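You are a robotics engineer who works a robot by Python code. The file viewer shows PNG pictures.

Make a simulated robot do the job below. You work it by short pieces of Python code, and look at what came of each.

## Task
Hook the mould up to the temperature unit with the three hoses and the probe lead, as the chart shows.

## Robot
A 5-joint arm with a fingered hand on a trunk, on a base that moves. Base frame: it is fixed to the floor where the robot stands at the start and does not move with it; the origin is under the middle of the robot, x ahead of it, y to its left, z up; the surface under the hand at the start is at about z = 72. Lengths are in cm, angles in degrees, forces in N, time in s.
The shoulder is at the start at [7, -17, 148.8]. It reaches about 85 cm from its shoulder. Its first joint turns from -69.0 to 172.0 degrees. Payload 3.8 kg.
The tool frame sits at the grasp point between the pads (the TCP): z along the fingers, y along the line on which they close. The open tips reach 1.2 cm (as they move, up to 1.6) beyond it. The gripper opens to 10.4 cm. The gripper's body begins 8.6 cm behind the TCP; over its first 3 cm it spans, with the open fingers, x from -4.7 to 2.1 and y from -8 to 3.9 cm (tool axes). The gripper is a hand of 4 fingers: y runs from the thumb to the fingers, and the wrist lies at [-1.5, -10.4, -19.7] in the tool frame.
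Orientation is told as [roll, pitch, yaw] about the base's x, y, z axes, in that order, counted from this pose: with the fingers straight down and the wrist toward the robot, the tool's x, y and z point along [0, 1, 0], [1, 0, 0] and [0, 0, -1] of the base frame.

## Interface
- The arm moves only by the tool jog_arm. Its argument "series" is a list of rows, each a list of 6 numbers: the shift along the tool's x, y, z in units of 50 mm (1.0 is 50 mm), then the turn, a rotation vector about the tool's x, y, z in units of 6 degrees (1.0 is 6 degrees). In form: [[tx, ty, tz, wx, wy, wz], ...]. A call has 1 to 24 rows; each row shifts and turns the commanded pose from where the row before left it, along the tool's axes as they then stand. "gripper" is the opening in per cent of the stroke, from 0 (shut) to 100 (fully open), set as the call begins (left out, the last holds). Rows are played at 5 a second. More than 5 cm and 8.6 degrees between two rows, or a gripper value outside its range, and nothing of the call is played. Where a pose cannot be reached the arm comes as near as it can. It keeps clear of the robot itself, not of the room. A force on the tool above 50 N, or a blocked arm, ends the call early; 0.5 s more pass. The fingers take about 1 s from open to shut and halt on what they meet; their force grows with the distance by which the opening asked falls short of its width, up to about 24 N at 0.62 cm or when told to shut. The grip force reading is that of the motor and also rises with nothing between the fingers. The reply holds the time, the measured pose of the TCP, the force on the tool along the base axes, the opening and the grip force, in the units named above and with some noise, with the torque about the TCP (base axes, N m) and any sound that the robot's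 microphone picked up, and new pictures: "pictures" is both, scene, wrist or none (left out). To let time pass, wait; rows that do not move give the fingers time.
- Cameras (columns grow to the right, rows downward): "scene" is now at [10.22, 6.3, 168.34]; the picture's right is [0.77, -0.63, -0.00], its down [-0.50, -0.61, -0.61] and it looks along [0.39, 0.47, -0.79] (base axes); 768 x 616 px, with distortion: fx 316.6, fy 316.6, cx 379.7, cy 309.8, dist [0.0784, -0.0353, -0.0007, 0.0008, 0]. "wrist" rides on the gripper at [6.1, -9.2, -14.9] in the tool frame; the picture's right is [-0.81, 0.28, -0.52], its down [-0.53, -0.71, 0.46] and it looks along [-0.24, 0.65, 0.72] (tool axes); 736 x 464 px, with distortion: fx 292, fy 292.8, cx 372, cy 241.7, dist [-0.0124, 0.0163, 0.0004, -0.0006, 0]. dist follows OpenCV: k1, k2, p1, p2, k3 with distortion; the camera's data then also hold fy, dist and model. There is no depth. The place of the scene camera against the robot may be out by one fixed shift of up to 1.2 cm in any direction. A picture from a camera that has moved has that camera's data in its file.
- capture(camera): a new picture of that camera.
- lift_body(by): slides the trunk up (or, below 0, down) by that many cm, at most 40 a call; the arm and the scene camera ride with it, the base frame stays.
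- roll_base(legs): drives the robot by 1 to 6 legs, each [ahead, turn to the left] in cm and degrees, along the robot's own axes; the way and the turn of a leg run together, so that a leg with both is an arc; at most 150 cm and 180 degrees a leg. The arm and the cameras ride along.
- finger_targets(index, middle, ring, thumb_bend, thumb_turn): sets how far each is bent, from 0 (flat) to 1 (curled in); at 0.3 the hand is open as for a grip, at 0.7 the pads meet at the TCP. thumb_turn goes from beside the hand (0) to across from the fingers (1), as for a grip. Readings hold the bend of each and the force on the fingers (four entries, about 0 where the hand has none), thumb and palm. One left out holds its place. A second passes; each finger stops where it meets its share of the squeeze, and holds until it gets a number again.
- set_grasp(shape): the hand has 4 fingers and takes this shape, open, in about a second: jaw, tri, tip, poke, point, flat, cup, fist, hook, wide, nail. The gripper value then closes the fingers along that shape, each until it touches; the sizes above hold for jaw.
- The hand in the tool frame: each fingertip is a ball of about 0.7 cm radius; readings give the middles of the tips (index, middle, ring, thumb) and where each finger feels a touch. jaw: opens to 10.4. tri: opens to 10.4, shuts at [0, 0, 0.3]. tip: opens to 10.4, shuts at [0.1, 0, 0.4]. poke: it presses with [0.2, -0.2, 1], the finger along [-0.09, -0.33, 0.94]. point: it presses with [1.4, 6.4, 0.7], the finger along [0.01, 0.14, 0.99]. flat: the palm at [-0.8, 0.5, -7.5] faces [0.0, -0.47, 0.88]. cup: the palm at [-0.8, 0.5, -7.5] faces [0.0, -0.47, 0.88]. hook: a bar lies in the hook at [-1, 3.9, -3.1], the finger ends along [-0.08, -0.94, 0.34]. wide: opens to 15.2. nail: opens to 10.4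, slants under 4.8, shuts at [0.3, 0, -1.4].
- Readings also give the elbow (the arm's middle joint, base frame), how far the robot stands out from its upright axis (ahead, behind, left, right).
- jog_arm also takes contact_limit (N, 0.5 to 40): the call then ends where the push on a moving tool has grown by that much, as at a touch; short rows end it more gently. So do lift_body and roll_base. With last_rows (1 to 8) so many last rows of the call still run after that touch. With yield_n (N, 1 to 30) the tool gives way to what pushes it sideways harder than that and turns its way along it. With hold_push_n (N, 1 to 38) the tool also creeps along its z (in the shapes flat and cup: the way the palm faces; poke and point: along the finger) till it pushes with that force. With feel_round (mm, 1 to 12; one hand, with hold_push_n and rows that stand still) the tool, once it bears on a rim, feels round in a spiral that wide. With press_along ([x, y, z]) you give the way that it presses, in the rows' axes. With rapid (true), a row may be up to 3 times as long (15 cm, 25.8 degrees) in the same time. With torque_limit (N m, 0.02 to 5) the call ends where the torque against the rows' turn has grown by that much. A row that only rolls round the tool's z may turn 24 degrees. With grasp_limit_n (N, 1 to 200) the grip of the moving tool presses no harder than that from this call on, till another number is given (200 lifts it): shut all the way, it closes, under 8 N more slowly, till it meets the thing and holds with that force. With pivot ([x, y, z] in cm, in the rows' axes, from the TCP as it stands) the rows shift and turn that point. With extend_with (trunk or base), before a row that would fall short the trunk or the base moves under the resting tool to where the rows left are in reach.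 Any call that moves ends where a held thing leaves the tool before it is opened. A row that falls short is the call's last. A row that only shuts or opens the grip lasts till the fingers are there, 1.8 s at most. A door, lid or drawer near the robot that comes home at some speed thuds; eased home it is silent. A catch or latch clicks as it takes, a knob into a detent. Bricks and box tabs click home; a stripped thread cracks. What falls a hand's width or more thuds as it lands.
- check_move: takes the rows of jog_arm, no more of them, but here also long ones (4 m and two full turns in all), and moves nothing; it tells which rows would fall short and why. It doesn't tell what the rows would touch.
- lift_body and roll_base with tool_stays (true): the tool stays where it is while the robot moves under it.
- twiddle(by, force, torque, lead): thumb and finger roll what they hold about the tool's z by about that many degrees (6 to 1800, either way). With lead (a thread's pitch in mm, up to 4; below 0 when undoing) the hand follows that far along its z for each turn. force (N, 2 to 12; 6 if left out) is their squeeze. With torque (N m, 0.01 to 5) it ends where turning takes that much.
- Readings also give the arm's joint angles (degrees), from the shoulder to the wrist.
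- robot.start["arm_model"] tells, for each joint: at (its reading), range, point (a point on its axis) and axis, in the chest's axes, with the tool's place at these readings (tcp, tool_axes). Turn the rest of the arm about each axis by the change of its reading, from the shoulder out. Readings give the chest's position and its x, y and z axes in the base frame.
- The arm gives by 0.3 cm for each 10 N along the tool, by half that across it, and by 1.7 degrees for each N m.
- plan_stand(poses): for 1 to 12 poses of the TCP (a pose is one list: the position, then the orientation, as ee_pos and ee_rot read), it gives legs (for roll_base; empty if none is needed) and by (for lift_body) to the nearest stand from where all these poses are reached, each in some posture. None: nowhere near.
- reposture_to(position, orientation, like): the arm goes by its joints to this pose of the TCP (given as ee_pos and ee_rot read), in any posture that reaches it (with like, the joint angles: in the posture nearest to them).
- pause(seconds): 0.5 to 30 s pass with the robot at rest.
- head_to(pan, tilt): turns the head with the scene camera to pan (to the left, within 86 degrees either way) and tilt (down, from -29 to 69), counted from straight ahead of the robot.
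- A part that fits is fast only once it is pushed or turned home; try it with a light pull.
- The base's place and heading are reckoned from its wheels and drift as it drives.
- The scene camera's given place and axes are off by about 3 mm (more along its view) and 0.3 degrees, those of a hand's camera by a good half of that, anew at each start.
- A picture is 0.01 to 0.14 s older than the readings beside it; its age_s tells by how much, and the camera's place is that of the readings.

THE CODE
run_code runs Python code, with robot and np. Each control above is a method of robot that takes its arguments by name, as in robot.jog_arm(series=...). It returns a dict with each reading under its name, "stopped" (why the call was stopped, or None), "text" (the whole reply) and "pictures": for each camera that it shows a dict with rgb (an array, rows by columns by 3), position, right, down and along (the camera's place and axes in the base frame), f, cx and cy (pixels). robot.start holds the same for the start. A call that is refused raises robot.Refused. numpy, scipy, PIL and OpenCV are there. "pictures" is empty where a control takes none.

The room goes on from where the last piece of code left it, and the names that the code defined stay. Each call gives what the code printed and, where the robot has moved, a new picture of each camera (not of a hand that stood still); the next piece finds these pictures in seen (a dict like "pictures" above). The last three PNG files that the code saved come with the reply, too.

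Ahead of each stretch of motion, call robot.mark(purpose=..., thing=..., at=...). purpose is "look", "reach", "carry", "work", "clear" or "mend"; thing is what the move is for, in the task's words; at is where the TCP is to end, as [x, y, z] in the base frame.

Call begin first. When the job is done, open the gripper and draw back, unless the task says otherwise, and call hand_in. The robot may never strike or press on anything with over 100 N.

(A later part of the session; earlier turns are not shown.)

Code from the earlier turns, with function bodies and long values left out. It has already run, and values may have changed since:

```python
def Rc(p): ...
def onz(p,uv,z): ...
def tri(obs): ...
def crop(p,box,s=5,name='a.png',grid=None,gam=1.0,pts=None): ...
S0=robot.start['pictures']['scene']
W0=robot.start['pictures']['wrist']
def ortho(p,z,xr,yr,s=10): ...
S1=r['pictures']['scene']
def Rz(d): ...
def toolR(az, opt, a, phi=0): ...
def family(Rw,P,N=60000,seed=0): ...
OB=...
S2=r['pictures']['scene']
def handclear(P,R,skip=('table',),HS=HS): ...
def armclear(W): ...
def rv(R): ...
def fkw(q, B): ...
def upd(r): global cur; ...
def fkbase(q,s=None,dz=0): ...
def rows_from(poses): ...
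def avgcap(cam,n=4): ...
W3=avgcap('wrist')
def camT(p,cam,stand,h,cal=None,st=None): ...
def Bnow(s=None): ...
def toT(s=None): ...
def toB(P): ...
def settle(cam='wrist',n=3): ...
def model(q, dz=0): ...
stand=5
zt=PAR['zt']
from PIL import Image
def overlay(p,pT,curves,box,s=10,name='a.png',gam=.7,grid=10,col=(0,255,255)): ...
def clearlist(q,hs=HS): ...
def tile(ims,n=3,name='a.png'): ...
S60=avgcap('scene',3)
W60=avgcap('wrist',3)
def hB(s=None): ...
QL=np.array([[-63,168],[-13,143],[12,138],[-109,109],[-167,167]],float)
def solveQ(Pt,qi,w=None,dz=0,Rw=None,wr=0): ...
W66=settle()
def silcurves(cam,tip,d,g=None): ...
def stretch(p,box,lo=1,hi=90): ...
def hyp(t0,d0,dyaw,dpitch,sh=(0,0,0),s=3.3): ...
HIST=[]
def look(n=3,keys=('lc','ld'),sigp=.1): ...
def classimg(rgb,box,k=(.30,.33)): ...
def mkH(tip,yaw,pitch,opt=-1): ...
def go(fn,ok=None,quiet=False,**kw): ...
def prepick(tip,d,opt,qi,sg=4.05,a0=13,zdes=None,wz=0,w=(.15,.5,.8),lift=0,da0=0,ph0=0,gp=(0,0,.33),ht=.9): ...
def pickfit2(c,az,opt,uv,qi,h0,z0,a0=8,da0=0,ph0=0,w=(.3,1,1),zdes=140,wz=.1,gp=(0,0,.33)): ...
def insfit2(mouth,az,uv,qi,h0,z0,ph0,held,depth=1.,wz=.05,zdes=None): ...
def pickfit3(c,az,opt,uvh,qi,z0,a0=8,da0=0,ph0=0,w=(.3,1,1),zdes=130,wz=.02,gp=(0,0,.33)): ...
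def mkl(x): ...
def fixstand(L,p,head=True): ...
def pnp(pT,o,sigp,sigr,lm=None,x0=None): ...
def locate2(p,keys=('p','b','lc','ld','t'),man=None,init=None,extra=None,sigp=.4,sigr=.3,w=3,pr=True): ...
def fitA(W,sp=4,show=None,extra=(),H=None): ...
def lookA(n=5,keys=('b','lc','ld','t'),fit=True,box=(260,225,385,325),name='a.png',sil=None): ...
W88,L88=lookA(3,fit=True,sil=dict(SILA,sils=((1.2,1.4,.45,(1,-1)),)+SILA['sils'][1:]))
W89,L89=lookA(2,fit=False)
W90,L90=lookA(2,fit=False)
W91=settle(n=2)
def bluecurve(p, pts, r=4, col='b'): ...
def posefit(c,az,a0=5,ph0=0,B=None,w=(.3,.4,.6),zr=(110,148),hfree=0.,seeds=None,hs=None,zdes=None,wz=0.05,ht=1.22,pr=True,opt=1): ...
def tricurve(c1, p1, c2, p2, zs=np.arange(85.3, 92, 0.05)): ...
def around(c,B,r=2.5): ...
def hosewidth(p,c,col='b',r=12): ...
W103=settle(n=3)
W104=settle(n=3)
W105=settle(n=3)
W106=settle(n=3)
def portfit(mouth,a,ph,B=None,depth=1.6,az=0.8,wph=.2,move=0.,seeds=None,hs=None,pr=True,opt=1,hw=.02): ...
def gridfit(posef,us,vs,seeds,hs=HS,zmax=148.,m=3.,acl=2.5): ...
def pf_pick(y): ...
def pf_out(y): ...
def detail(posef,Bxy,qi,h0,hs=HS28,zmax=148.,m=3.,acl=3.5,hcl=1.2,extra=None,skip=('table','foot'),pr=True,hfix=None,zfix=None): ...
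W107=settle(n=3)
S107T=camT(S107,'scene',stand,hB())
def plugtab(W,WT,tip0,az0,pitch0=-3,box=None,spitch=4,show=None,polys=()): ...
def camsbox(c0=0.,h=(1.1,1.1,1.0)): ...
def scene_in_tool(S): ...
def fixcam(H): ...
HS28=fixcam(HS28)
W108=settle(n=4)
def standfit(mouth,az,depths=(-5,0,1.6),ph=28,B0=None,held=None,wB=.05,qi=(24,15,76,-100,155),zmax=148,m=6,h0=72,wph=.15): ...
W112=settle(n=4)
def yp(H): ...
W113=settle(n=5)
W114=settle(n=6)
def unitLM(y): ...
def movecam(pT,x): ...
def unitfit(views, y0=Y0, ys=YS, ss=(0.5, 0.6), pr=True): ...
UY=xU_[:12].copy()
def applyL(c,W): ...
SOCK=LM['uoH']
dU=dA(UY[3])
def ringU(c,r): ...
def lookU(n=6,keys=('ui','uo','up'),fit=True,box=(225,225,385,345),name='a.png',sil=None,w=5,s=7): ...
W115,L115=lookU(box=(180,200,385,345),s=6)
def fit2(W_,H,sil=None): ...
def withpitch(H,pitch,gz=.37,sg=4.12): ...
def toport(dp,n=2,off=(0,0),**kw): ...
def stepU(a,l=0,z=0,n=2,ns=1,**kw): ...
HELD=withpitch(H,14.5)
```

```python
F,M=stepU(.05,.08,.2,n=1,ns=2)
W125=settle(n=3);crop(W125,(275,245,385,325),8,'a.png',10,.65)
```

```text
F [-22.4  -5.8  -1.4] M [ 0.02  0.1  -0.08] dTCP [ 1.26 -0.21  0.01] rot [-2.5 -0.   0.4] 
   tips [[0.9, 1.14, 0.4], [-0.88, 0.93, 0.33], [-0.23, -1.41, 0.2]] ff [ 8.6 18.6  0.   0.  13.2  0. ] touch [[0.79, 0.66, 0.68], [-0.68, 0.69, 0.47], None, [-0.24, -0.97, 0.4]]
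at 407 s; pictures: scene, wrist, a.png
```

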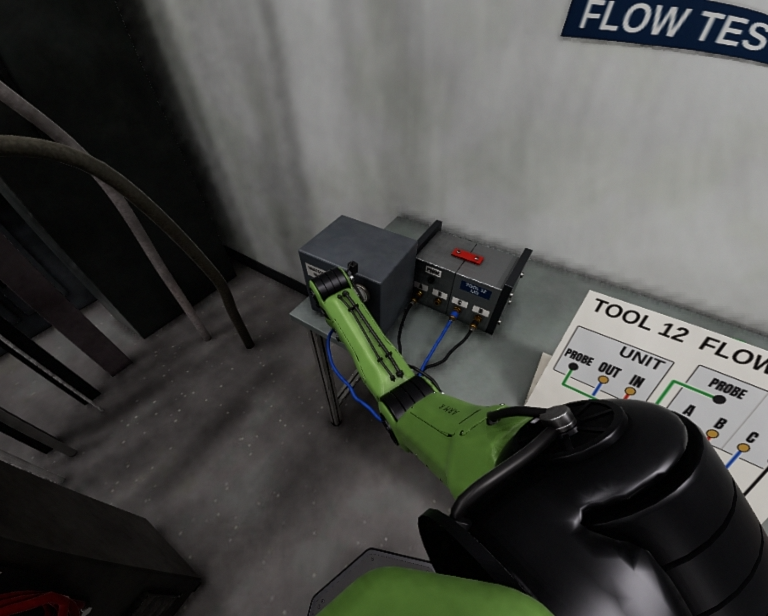

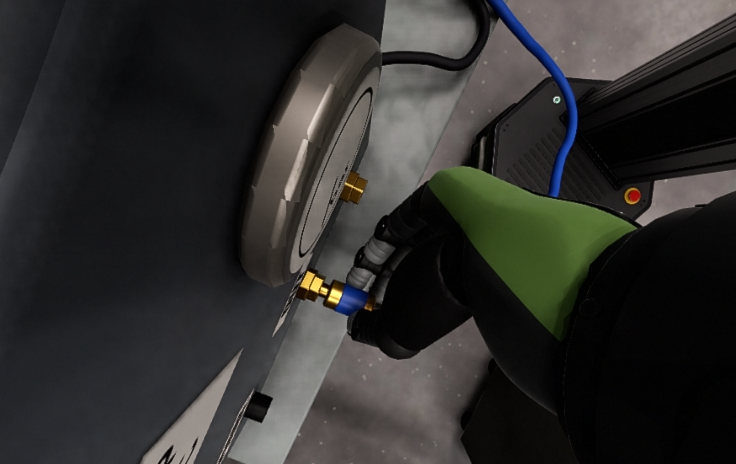

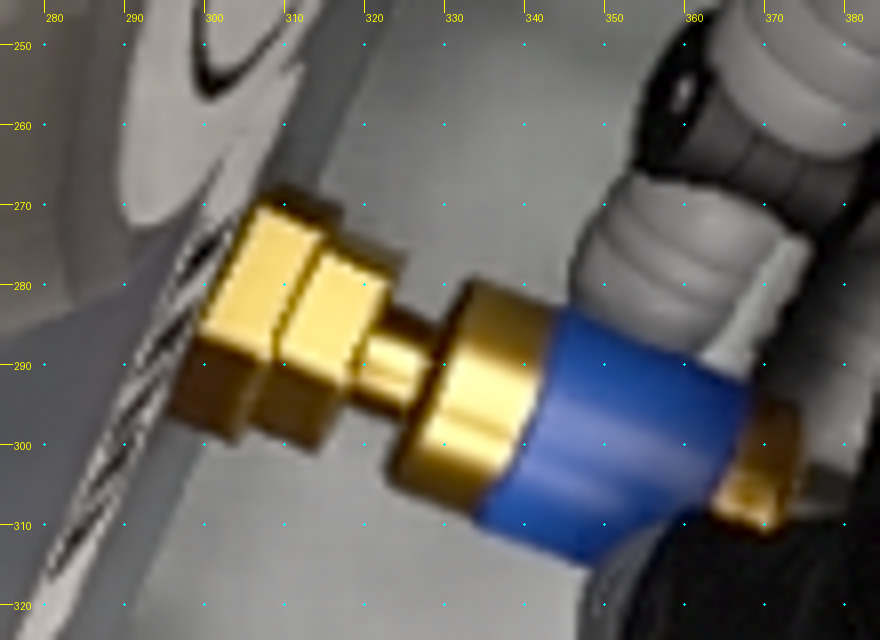

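```python
F,M=stepU(.42,0,.02,n=2)
W126=settle(n=3);crop(W126,(275,245,385,325),8,'a.png',10,.65)
```

```text
>> heard: snap
F [-21.8  -5.7  -1.3] M [ 0.06  0.05 -0.07] dTCP [ 1.56 -0.26  0.18] rot [-2.8 -0.1  0.4] 
   tips [[0.9, 1.14, 0.4], [-0.91, 1.01, 0.25], [-0.23, -1.41, 0.2]] ff [ 8.3 18.3  0.   0.  12.9  0. ] touch [[0.91, 0.65, 0.64], [-0.68, 0.73, 0.41], None, [-0.28, -0.98, 0.38]]
at 408 s; pictures: scene, wrist, a.png
```

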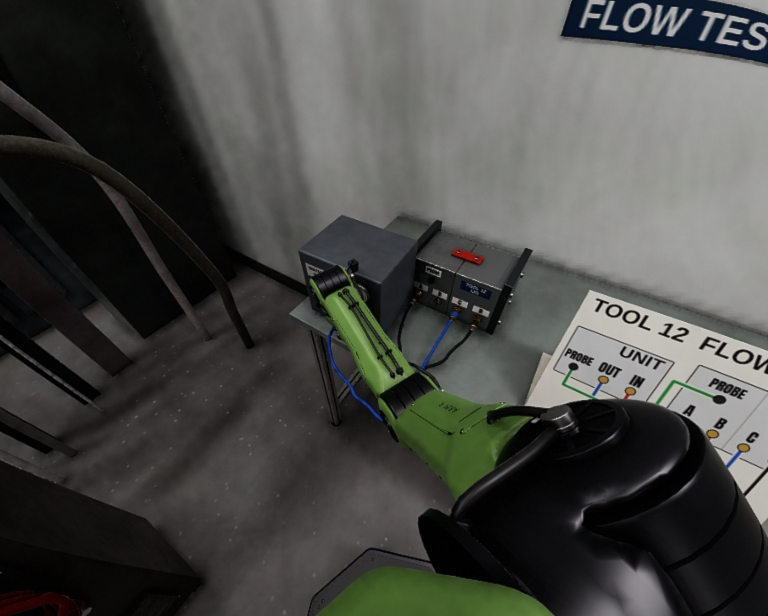

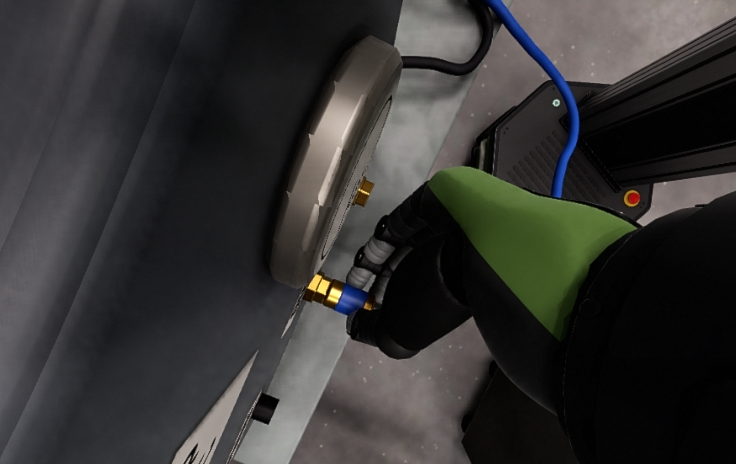

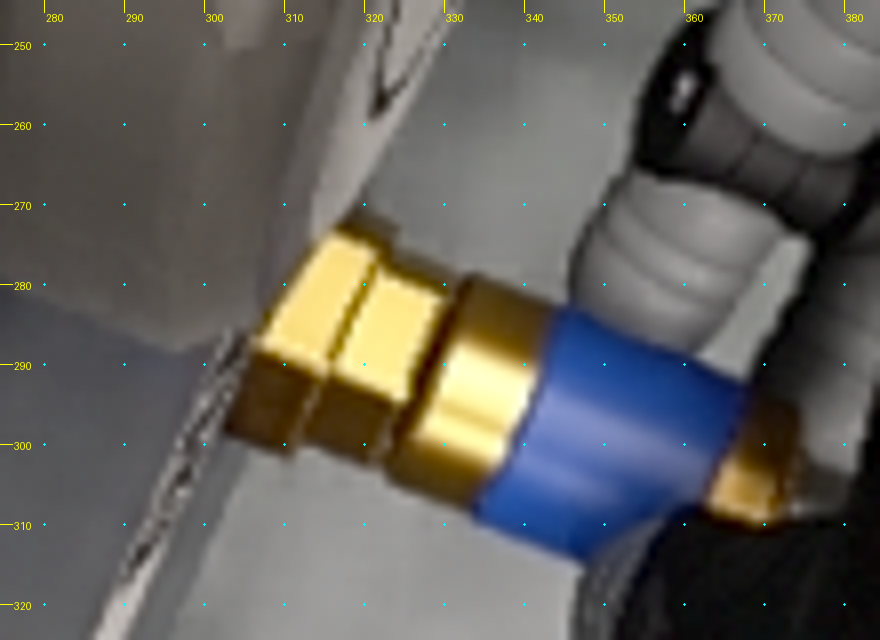

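```python
robot.mark(purpose='work',thing='blue hose plug in unit port OUT (light pull check)',at=toB(toT()[0]-dU*.5).round(1).tolist())
F,M=stepU(-1.8,-.08,-.3,n=3)
W127=settle(n=3);crop(W127,(275,245,385,325),8,'a.png',10,.65)
```

```text
F [ 4.4 -2.5  1.2] M [-0.03  0.08  0.07] dTCP [ 1.33 -0.26  0.19] rot [-0.1 -0.8 -0.2] 
   tips [[1.04, 1.11, 0.35], [-0.88, 0.89, 0.32], [0.02, -1.5, 0.19]] ff [ 8.7  6.5  0.   0.  12.   0.1] touch [[0.9, 0.73, 0.66], [-0.46, 0.53, 0.62], None, [-0.04, -0.97, 0.34]]
at 409 s; pictures: scene, wrist, a.png
```

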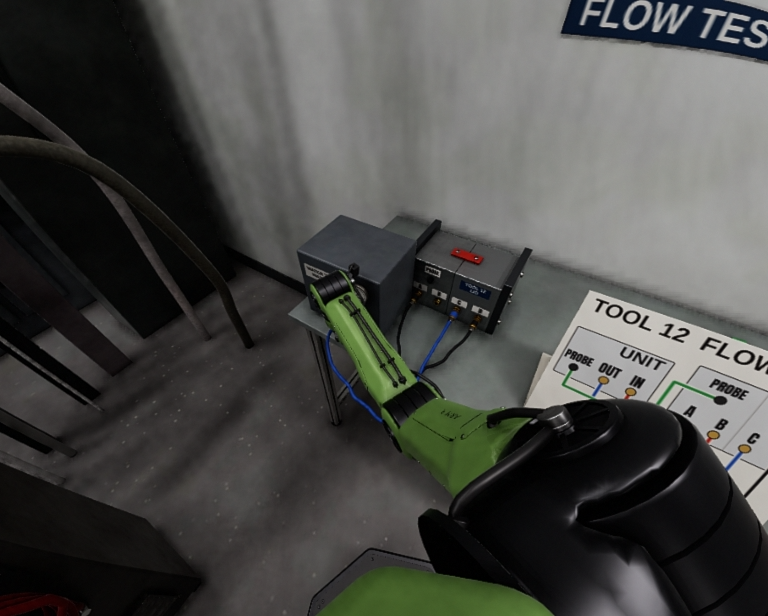

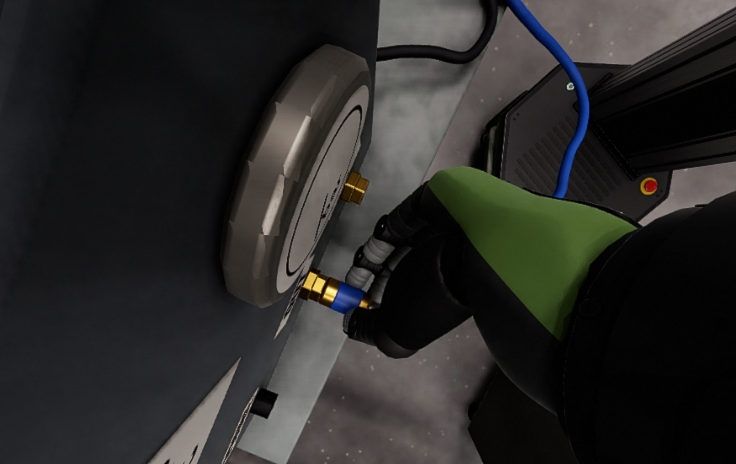

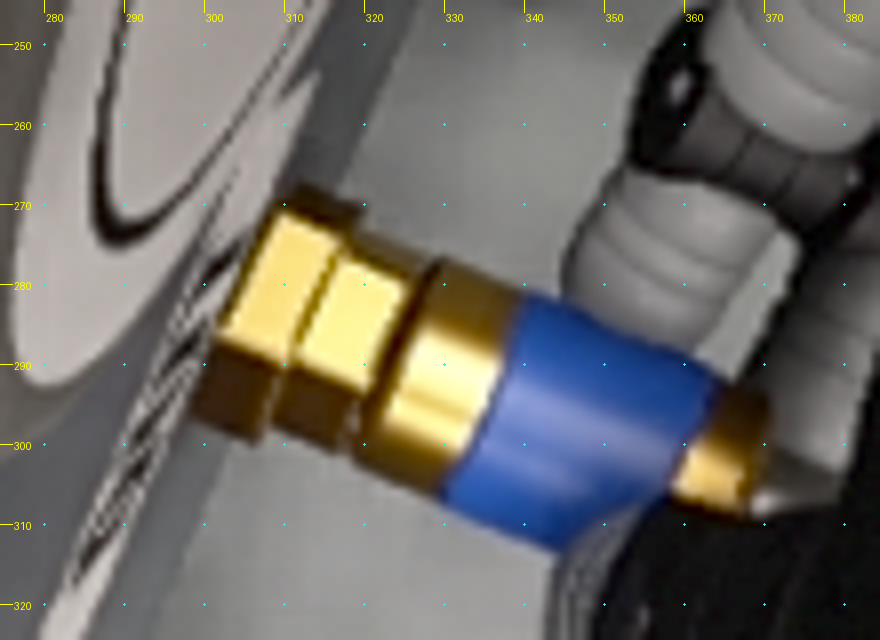

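```python
P,R=toT();HELDO=HELD;HELD=None
OB['plugOUT']=(SOCK-dU*3.,np.array([3.,1.,1.]),Rz(UY[3]))
P1=P-R[:,2]*3.0+dU*.1;P2=P-R[:,2]*6-dU*2.5
q_0=solveQ(P+dU*.15,cur.q,Rw=R,wr=1.);q_1=solveQ(P1,cur.q,Rw=R,wr=1.);q_2=solveQ(P2,q_1,Rw=R,wr=.5)
for q in (cur.q,q_1,q_2): print(q.round(1),model(q)[0].round(2),np.degrees(rv(model(q)[1]@R.T)).round(1),clearlist(q,HS28))
robot.mark(purpose='clear',thing='blue hose plug in unit port OUT',at=toB(model(q_2)[0]).round(1).tolist())
rows0=rows_from([fkbase(cur.q),fkbase(q_0)])+[[0]*6]
rows1=rows_from([fkbase(q) for q in (q_0,(2*q_0+q_1)/3,q_1,(q_1+q_2)/2,q_2)])
r=go('jog_arm',series=rows0+rows1,gripper=28,grasp_limit_n=8)
S128=avgcap('scene',4);W128=settle(n=4);L128=locate2(W128,('ui','uo','up'),sigp=.2,sigr=.15,w=5);fixstand(L128,W128,False);S128T=camT(S128,'scene',stand,hB())
```

```text
[ 27.9   7.8  76.2 -92.8 162.4] [17.49 69.71 91.29] [0. 0. 0.] {'unit': (1.24, 51), 'plugOUT': (0.07, 10)}
[ 25.2   8.6  84.8 -99.2 162.5] [16.91 67.65 93.34] [-0.8 -0.5 -0.1] {'plugOUT': (1.95, 10)}
[  21.4    7.1   95.9 -107.3  163. ] [13.62 65.51 95.4 ] [-1.   1.   0.3] {}
[jog_arm] stopped None; time_s 411.3; ee_pos [-2.0, 66.29, 95.09]; ee_rot [12.6, 44.3, -76.7]; force [-0.3, 0.0, 1.4]; torque [-0.02, 0.02, 0.0]
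finger_gap 2.89; gripper_force 0.0; finger forces [0.0, 0.0, 0.1, 0.1, 0.0, 0.0]
fingertips [[0.89, 2.16, 0.41], [-0.89, 2.31, 0.39], [-2.48, -0.71, -5.46], [-0.05, -2.29, 0.28]]
joint angles [21.4, 6.8, 0.0, 95.9, 0.0, -107.1, 163.3]; chest position [-35.12, 15.12, 136.13]; 
  >> joints allow a turn about the tool's z of: [0.0, 0.0]
locate 12 shift [-0.18  0.11 -0.03  0.19 -0.02  0.1 ] rms 0.27 TCP [13.19 65.69 95.35]
stand moved [-0.18  0.17 -0.02] turn 0.00
at 411 s; pictures: scene, wrist
```

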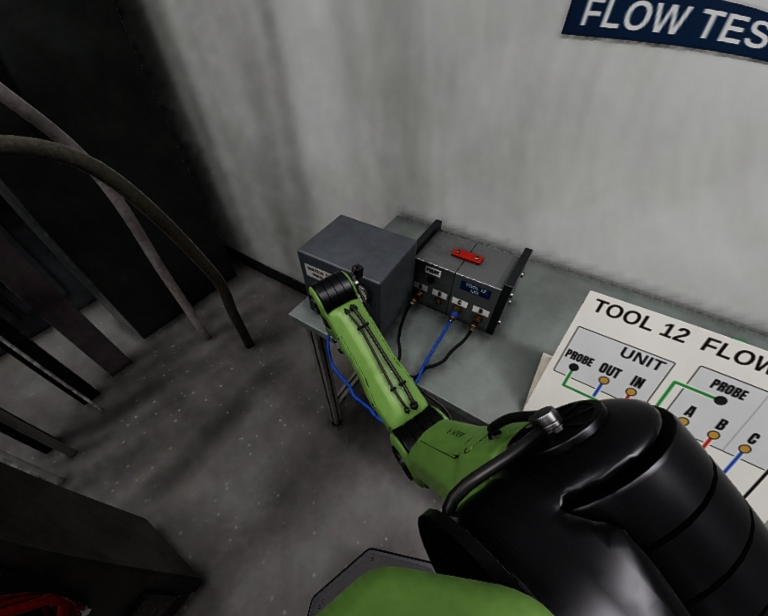

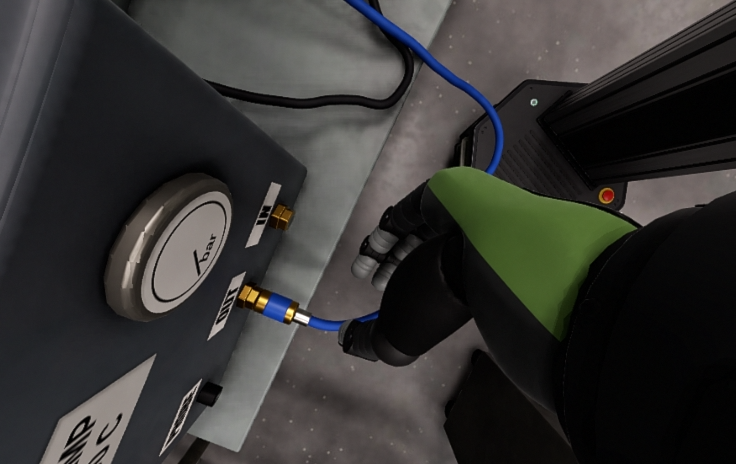

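```python
print(cur.r['stands out'] if 'stands out' in cur.r else [l for l in cur.r['text'].split('\n') if 'stands' in l])
cwb=bluecurve(W128,[(360,5),(400,33),(440,68),(478,97),(497,125),(498,150),(491,172)],8)
csb=bluecurve(S128,[(329,338),(329,350),(333,364),(345,378),(356,396),(368,410),(381,421)],3.5)
csb2=bluecurve(S128,[(452,322),(442,339),(430,356),(418,378)],3.5)
print(tricurve(cwb[::9],L128,np.vstack([csb,[(395,415),(408,397)],csb2[::-1]]),S128T,zs=np.arange(70,95,.1)).round(1))
for z in (80,85,89): print(z,np.array([onz(S128T,x,z)[:2] for x in csb[::7]]).round(0).tolist())
# column
print('column foot',[onz(L128,np.array(p_,float),z).round(0) for p_ in ((540,105),(556,88),(565,135)) for z in (15,)],Bnow())
Image.fromarray(ortho(S107T,85.6,(40,85),(-35,35),16)).save('a.png')
crop(W103,(540,90,700,230),7,'b.png',10,.7)
```

```text
[59.1, 27.2, 30.9, 30.9]
[[22.7 46.1 88.   0.2]
 [21.4 46.1 87.7  0.2]
 [20.1 46.  87.1  0.1]
 [18.7 45.9 86.6  0.1]
 [17.3 45.9 86.3  0.1]
 [15.8 45.9 85.5  0.1]
 [14.2 45.8 84.8  0.1]
 [12.4 45.7 84.2  0.1]
 [10.7 45.7 83.9  0.2]
 [ 8.9 46.1 83.5  0.1]
 [ 7.1 46.7 82.9  0.1]
 [ 5.8 47.7 82.1  0.1]
 [ 5.2 49.5 82.1  0. ]]
80 [[19.0, 76.0], [15.0, 72.0], [12.0, 69.0], [10.0, 64.0], [9.0, 61.0], [8.0, 57.0], [7.0, 53.0], [6.0, 50.0]]
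85 [[16.0, 73.0], [12.0, 70.0], [10.0, 66.0], [8.0, 62.0], [7.0, 59.0], [6.0, 55.0], [5.0, 52.0], [4.0, 49.0]]
89 [[14.0, 71.0], [11.0, 68.0], [8.0, 64.0], [7.0, 61.0], [5.0, 57.0], [4.0, 54.0], [4.0, 51.0], [3.0, 48.0]]
column foot [array([-23.,   3.,  15.]), array([-25.,  -4.,  15.]), array([-35.,   8.,  15.])] [-30.85  23.35 136.13  67.2 ]
at 411 s; pictures: a.png, b.png
```

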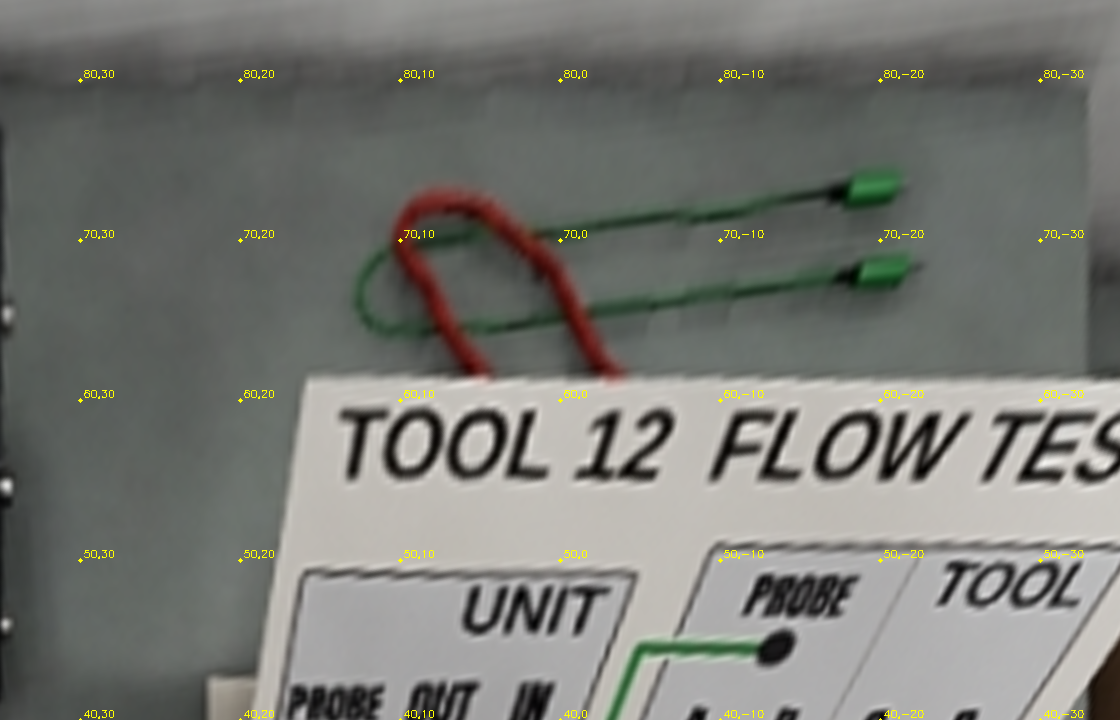

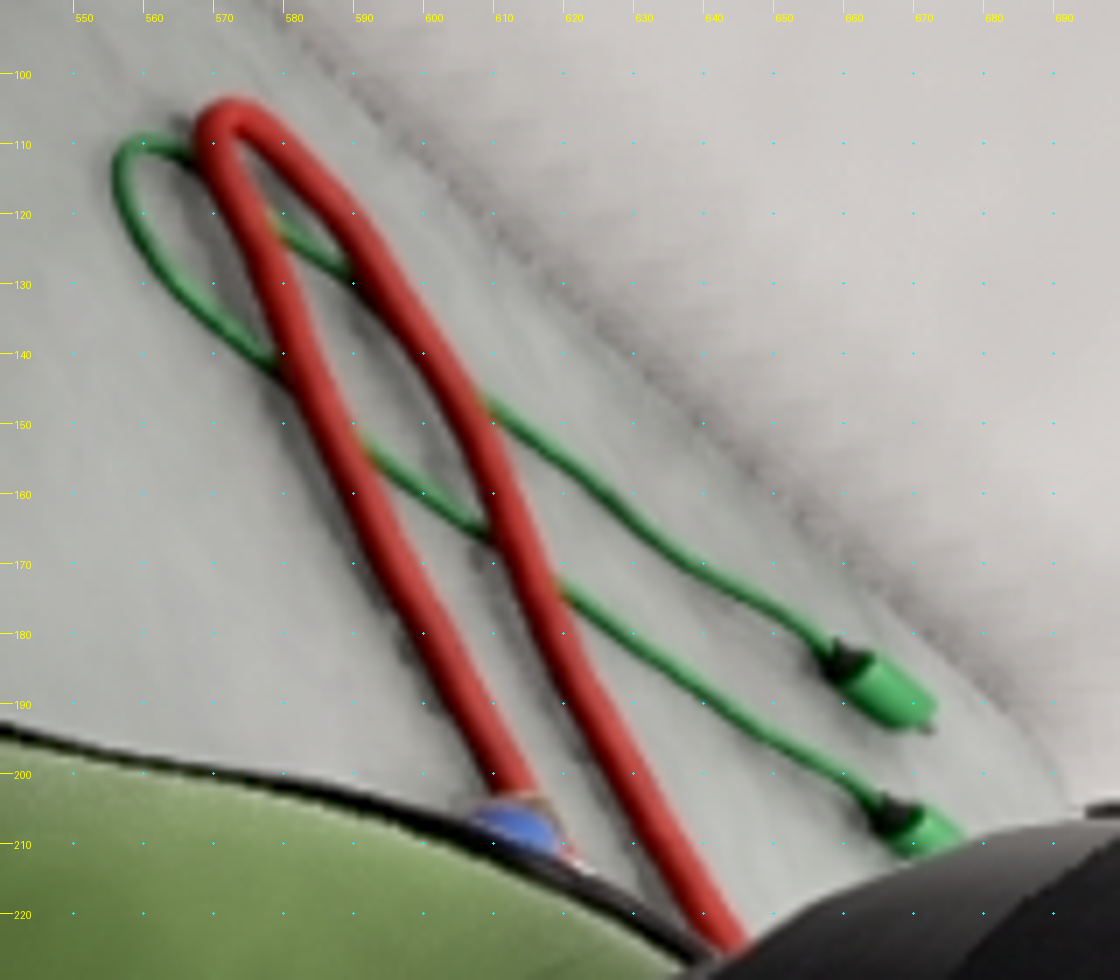

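```python
def inrobot(W):
    st=W['st'];Rr=Rz(hB(st));c=np.r_[st.C[:2],0];q=dict(W);Rk=Rr.T@Rc(W);q.update(position=Rr.T@(np.array(W['position'])-c),right=Rk[:,0],down=Rk[:,1],along=Rk[:,2]);return q
def boxwire(x0,x1,y0,y1,z0,z1):
    E=[np.linspace([x,y,z0],[x,y,z1],20) for x in(x0,x1) for y in(y0,y1)]
    for z in(z0,z1): E+=[np.linspace(a,b,10) for a,b in(([x0,y0,z],[x1,y0,z]),([x1,y0,z],[x1,y1,z]),([x1,y1,z],[x0,y1,z]),([x0,y1,z],[x0,y0,z]))]
    return E
obs=[(inrobot(W105),(304,408)),(inrobot(W106),(327,448)),(inrobot(W115),(600,186)),(inrobot(W128),(606,196))];print('e-stop',tri(obs))
obs=[(inrobot(W104),(383,351)),(inrobot(W113),(490,133)),(inrobot(W114),(508,123)),(inrobot(W128),(534,102))];print('lamp',tri(obs))
ims=[]
for W_ in (W104,W108,W114,W112):
    q=inrobot(W_);E=[e[((e-q['position'])@q['along'])>.45*np.linalg.norm(e-q['position'],axis=1)] for e in boxwire(-25,-10,-8,8,20,110)]
    ims.append(overlay(W_,q,[e for e in E if len(e)>1],(0,0,736,464),1,None,.5,None))
tile(ims,2,'a.png')
```

```text
e-stop (array([-7.22, 18.16, 25.64]), [array([ 0.9, -0.9]), array([-0.1,  0.5]), array([-0.1,  0.5]), array([0.3, 0.1])])
lamp (array([ -7.18, -18.51,  25.78]), [array([-0.1,  0.2]), array([-0.3,  0.3]), array([ 0.3, -0.5]), array([-0.2,  0. ])])
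at 411 s; pictures: a.png
```

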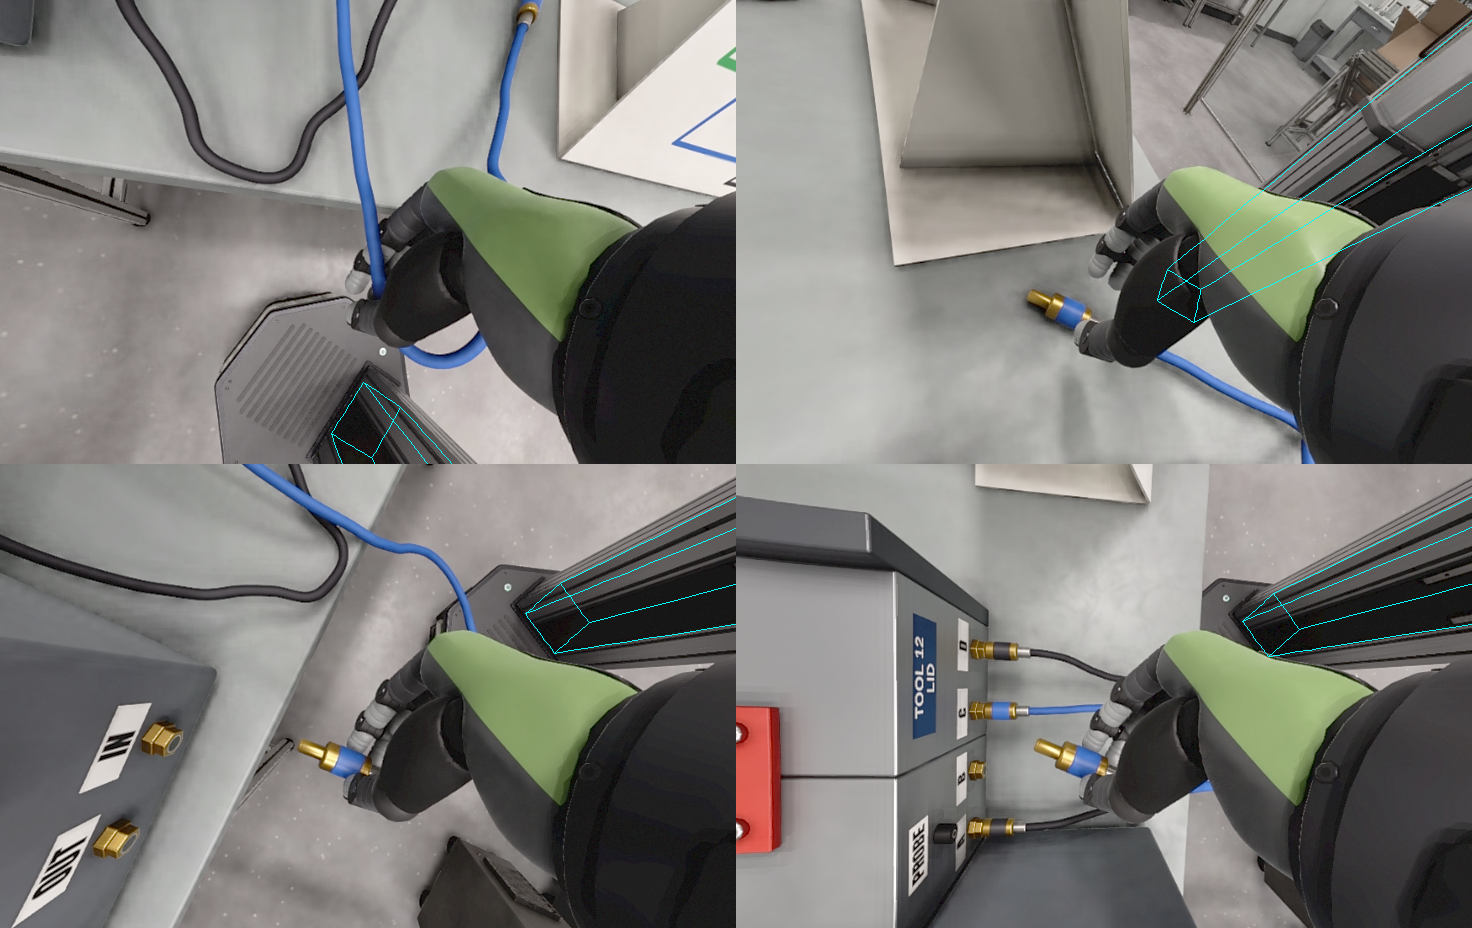

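```python
def g_(p,gam=.55): return Image.fromarray((255*(p['rgb']/255.)**gam).astype(np.uint8))
tile([g_(S0),g_(S1),g_(S2),g_(S60)],2,'a.png');tile([g_(w) for w in (W0,W3,W60,W66,W107,W106)],2,'b.png')
print(robot.start['text'][:1500])
```

```text
time_s: 0.0
ee_pos: [49.36, -34.23, 115.36]
ee_rot: [-0.1, -0.1, 0.1]
force: [0.2, -0.5, -0.2]
torque: [0.02, 0.01, 0.01]
finger_gap: 10.36
gripper_force: 0.0
shape: jaw
bend: [0.3, 0.3, 0.3, 0.3, 0.97]
finger forces: [0.0, 0.0, 0.0, 0.1, 0.0, 0.0]
fingertips: [[0.55, 5.85, 0.27], [-1.11, 5.9, 0.41], [-2.83, 5.83, -0.12], [0.06, -5.89, 0.22]]
joint angles: [-52.9, 132.3, 0.0, 113.3, 0.0, -23.3, 132.3]
elbow: [27.11, -41.82, 160.05]
trunk travel left (down, up): [-94.0, 0.0]
robot x, y, heading: [-0.21, -0.06, -0.3]
stands out: [56.9, 27.2, 30.9, 49.7]
chest position: [-0.01, 0.04, 148.74]
chest axes: [[1.0, 0.0, -0.0001], [0.0, 1.0, 0.0002], [0.0001, -0.0002, 1.0]]
head pan, tilt: [50.6, 52.3]
at 411 s; pictures: a.png, b.png
```

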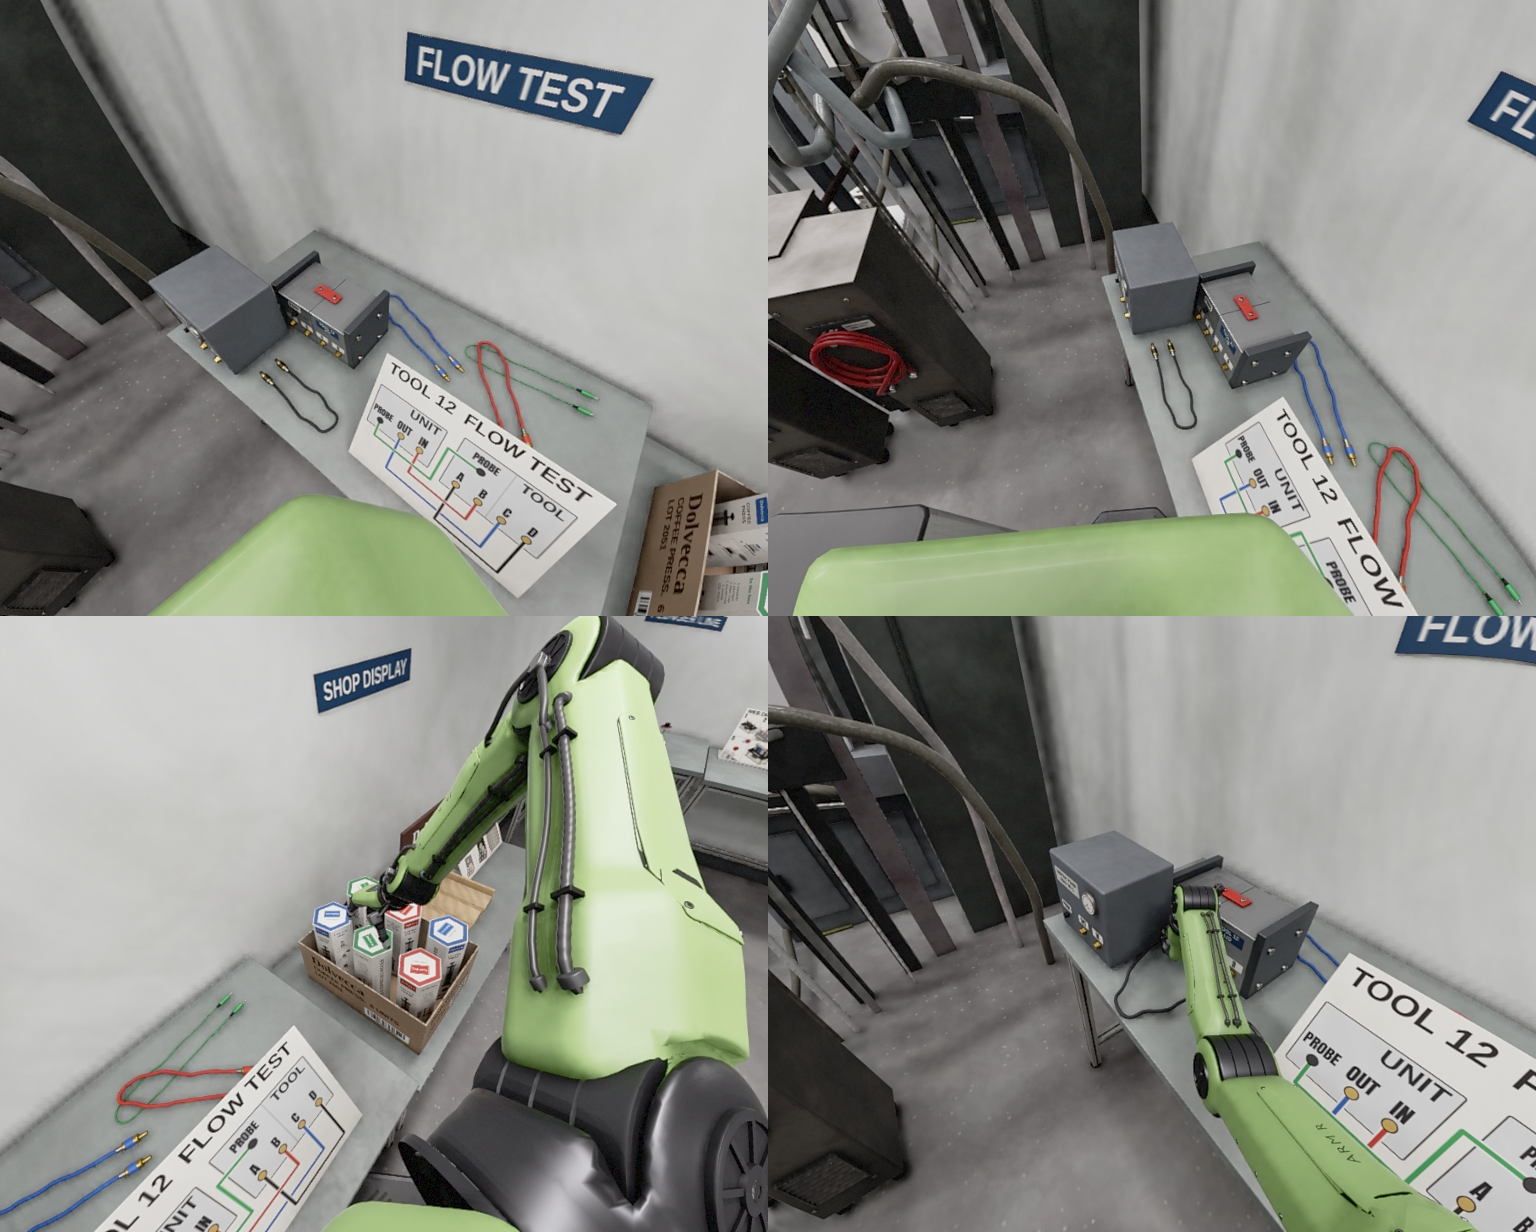

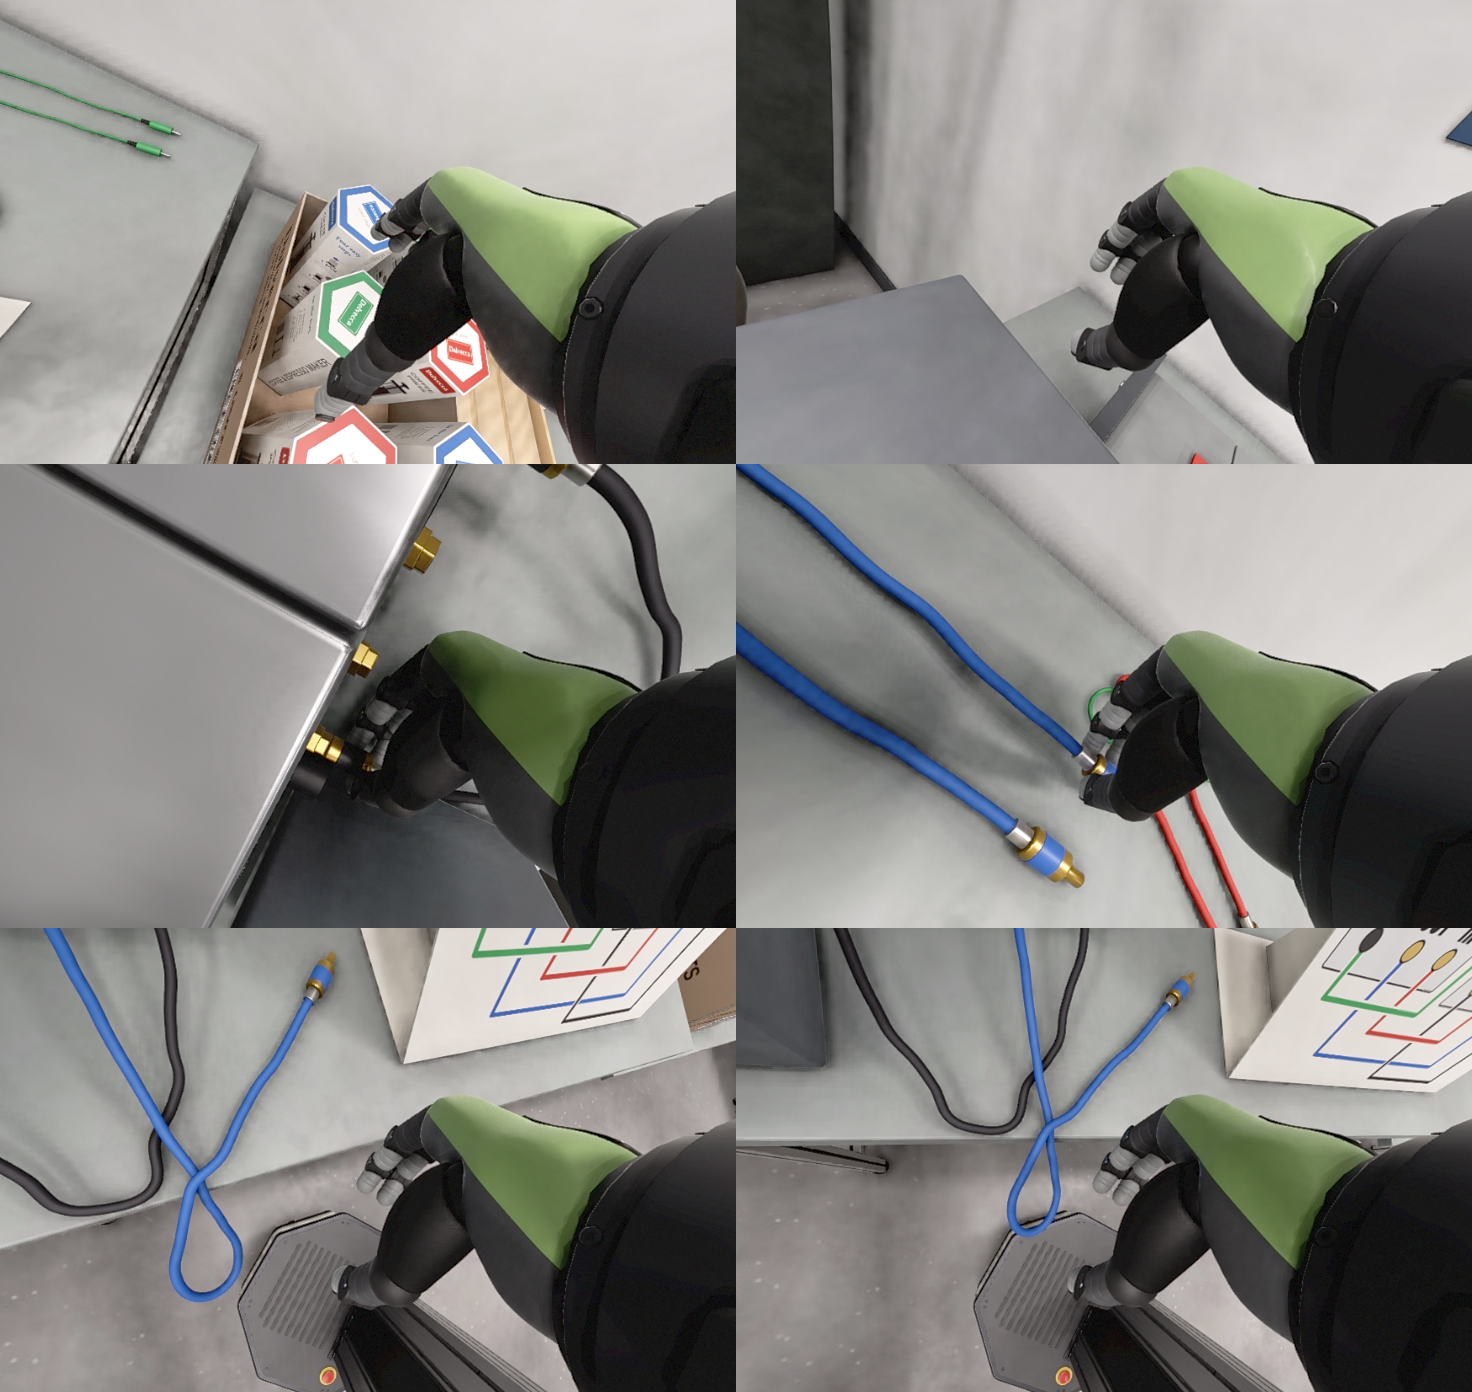

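```python
OB['braceL']=(np.array([34.,13.5,97.]),np.array([7.5,.4,12.]),np.eye(3));OB['braceR']=(np.array([34.,-11.7,97.]),np.array([7.5,.4,12.]),np.eye(3))
COL=np.array([[-27,12],[-27,-12],[-8,12],[-8,-12],[-8,0]])
def baseok2(C,h,umax=16):
    hr=np.radians(h);cu=C[:,0,None]+COL[:,0]*np.cos(hr)[:,None]-COL[:,1]*np.sin(hr)[:,None];cv=C[:,1,None]+COL[:,0]*np.sin(hr)[:,None]+COL[:,1]*np.cos(hr)[:,None]
    return (cu.max(1)<14)&~((cu>2)&(cv>42)).any(1)&(C[:,0]<umax)&(C[:,0]>-40)&(np.hypot(np.clip(20.7-C[:,0],0,None),C[:,1]+30)>33)&(np.hypot(np.clip(20.7-C[:,0],0,None),C[:,1]-85.5)>33)&(C[:,2]<148.3)&(C[:,2]>np.where(C[:,0]>3,138,110))
def samp2(poses,N=60000,cl0=.5,hs=None,hcl=.3,umax=20):
    out=[]
    for k,(P,Rw,tag) in enumerate(poses):
        hc=handclear(P,Rw,('table','foot'),HS28 if hs is None else hs)
        if hc<hcl: continue
        Q,C,h,W,e=family(Rw,np.array(P,float),N,k)
        ok=baseok2(C,h,umax)&(Q[:,1]>-13.5-np.clip(Q[:,0]-40,-99,20)*.25)&(Q>QL[:,0]).all(1)&(Q<QL[:,1]).all(1)
        Q,C,h,W=Q[ok],C[ok],h[ok],W[ok]
        if len(Q)==0: continue
        cl=armclear(W);ok=cl>cl0
        out.append(np.c_[C,h,Q,cl,np.full(len(Q),hc),np.tile(tag,(len(Q),1))][ok])
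    return np.vstack(out) if out else np.zeros((0,14))
def pickset(c,az,opt=1,das=(-3,0,3),As=(5,8,11),phs=(-5,0,5)):
    return [(np.array([c[0],c[1],zt+1.22]),toolR(az+da,opt,a,ph),(da,a,ph)) for da in das for a in As for ph in phs]
def rep(D,n=6,key=None):
    print(len(D),'solutions')
    if len(D):
        print('  u',D[:,0].min().round(),D[:,0].max().round(),'v',D[:,1].min().round(),D[:,1].max().round(),'h',D[:,3].min().round(),D[:,3].max().round())
        sc=(np.minimum(D[:,9],4)-.1*D[:,0]-.15*abs(D[:,11])-.2*abs(D[:,12]-8)-.2*abs(D[:,13])) if key is None else key(D)
        for r_ in D[np.argsort(-sc)[:n]]: print('   B',r_[:4].round(0),'q',r_[4:9].round(0),'arm %.1f hand %.1f'%tuple(r_[9:11]),r_[11:])
DR={}
for nm,c,az in (('r1',(49.3,-6.5),-140),('r2',(52.7,-10.5),-140),('g1',(72.7,-18.7),-83),('g2',(67.5,-19.2),-83)):
    for opt in (1,-1):
        print(nm,'A' if opt==1 else 'B',end=' ');DR[nm,opt]=samp2(pickset(c,az,opt),40000);rep(DR[nm,opt],3)
```

```text
r1 A 1287 solutions
  u -17.0 15.0 v -58.0 26.0 h -35.0 111.0
   B [-11.  -5. 118.  46.] q [-61. 125.  71.  68.  54.] arm 4.3 hand 7.5 [0. 8. 0.]
   B [-10.  -9. 121.  52.] q [-63. 120.  73.  62.  54.] arm 6.1 hand 7.5 [0. 8. 0.]
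   B [ -9. -10. 121.  52.] q [-61. 121.  74.  61.  55.] arm 6.0 hand 7.5 [0. 8. 0.]
r1 B 0 solutions
r2 A 790 solutions
  u -16.0 14.0 v -60.0 16.0 h -26.0 111.0
   B [ -7.  -9. 118.  46.] q [-61. 125.  71.  68.  54.] arm 4.0 hand 8.1 [0. 8. 0.]
   B [ -5.  -9. 117.  42.] q [-58. 130.  78.  64.  55.] arm 4.0 hand 8.1 [0. 8. 0.]
   B [ -5.  -5. 118.  39.] q [-61. 129.  76.  65.  51.] arm 4.7 hand 8.1 [0. 8. 0.]
r2 B 0 solutions
g1 A 0 solutions
g1 B 4525 solutions
  u -18.0 17.0 v -69.0 30.0 h -27.0 104.0
   B [-12. -47. 110.  76.] q [ 64.  54.  26. -67.  22.] arm 4.7 hand 4.6 [0. 8. 0.]
   B [-11. -50. 110.  81.] q [ 64.  57.  24. -67.  24.] arm 5.5 hand 4.6 [0. 8. 0.]
   B [-11. -47. 119.  75.] q [ 59.  50.  20. -58.  27.] arm 4.6 hand 4.6 [0. 8. 0.]
g2 A 38 solutions
  u 12.0 20.0 v 9.0 28.0 h 2.0 15.0
   B [ 15.  18. 139.  10.] q [ 46.  24.  19. -97. 164.] arm 1.4 hand 1.9 [0. 8. 5.]
   B [ 14.  14. 140.  13.] q [ 45.  22.  19. -96. 165.] arm 1.6 hand 2.2 [3. 8. 5.]
   B [ 14.  18. 139.  12.] q [ 46.  25.  18. -95. 162.] arm 1.6 hand 2.2 [3. 8. 5.]
g2 B 8320 solutions
  u -23.0 15.0 v -74.0 34.0 h -31.0 109.0
   B [-18. -47. 110.  76.] q [ 64.  54.  26. -67.  22.] arm 4.1 hand 9.8 [0. 8. 0.]
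   B [-17. -35. 114.  54.] q [ 57.  36.  44. -73.  19.] arm 4.4 hand 9.8 [0. 8. 0.]
   B [-17. -51. 110.  81.] q [ 64.  57.  24. -67.  24.] arm 4.7 hand 9.8 [0. 8. 0.]
at 411 s; pictures: none, as the robot has not moved
```

```python
D=samp2(pickset((49.3,-6.5),-140,1,das=(-2,0,2),As=(7,9),phs=(-2,1)),300000,cl0=2.5);D=D[D[:,1]>-12]
marg=np.minimum(D[:,4:9]-QL[:,0],QL[:,1]-D[:,4:9]).min(1);print(len(D))
for u_ in range(-16,17,4):
    row=''
    for v_ in range(-8,28,6):
        k=(abs(D[:,0]-u_)<2)&(abs(D[:,1]-v_)<3)
        if k.any():
            i=np.where(k)[0][np.argmax(np.minimum(marg[k],8)+np.minimum(D[k,9],6))];row+=' | h%3.0f z%3.0f m%2.0f c%2.0f'%(D[i,3],D[i,2],marg[i],D[i,9])
        else: row+=' |'+' '*18
    print('u%4d'%u_,row)
print('v    ',list(range(-8,28,6)))
for tgt in ((-8,4),(0,10),(6,16)):
    i=np.argmin(np.hypot(D[:,0]-tgt[0],D[:,1]-tgt[1])-.3*np.minimum(marg,6)-.5*np.minimum(D[:,9],5));print(D[i].round(1));print(fkw(D[i,4:9],D[i,:4])[2].round(0).tolist())
```

```text
2387
u -16  |                   |                   |                   |                   |                   |                  
u -12  | h 43 z114 m 8 c 4 | h 43 z114 m 7 c 3 | h 37 z115 m 3 c 3 |                   |                   |                  
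u  -8  | h 41 z116 m 8 c 5 | h 37 z114 m 9 c 5 | h 30 z115 m 7 c 5 | h 27 z113 m 4 c 3 | h 24 z116 m 0 c 3 |                  
u  -4  | h 37 z117 m 8 c 6 | h 36 z117 m 8 c 5 | h 30 z116 m 8 c 5 | h 25 z115 m 5 c 5 | h 18 z117 m 2 c 6 |                  
u   0  | h 36 z116 m10 c 5 | h 36 z118 m 8 c 6 | h 28 z117 m 8 c 5 | h 24 z116 m 5 c 5 | h 18 z117 m 2 c 6 |                  
u   4  |                   | h 30 z118 m 8 c 5 | h 28 z118 m 8 c 5 | h 17 z118 m 3 c 6 | h 16 z119 m 1 c 7 |                  
u   8  |                   |                   |                   |                   |                   |                  
u  12  |                   |                   |                   |                   |                   |                  
u  16  |                   |                   |                   |                   |                   |                  
v     [-8, -2, 4, 10, 16, 22]
[ -7.8   3.9 113.8  31.6 -58.1 134.2  73.7  73.3  47.5   3.4   7.4   2.    7.   -2. ]
[[3.0, -1.0, 114.0], [7.0, -7.0, 114.0], [38.0, -16.0, 124.0], [60.0, -12.0, 105.0], [57.0, -10.0, 101.0]]
[ -0.8  10.2 116.4  20.3 -58.8 139.7  85.6  64.3  42.8   5.5   7.5   0.    7.   -2. ]
[[9.0, 3.0, 116.0], [12.0, -3.0, 116.0], [42.0, -16.0, 127.0], [59.0, -13.0, 105.0], [57.0, -10.0, 101.0]]
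[  2.1  14.8 117.8  14.5 -61.8 142.4  85.6  64.2  40.9   5.9   7.5  -2.    9.   -2. ]
[[11.0, 7.0, 118.0], [13.0, 0.0, 118.0], [43.0, -14.0, 128.0], [60.0, -12.0, 105.0], [57.0, -10.0, 101.0]]
at 411 s; pictures: none, as the robot has not moved
```

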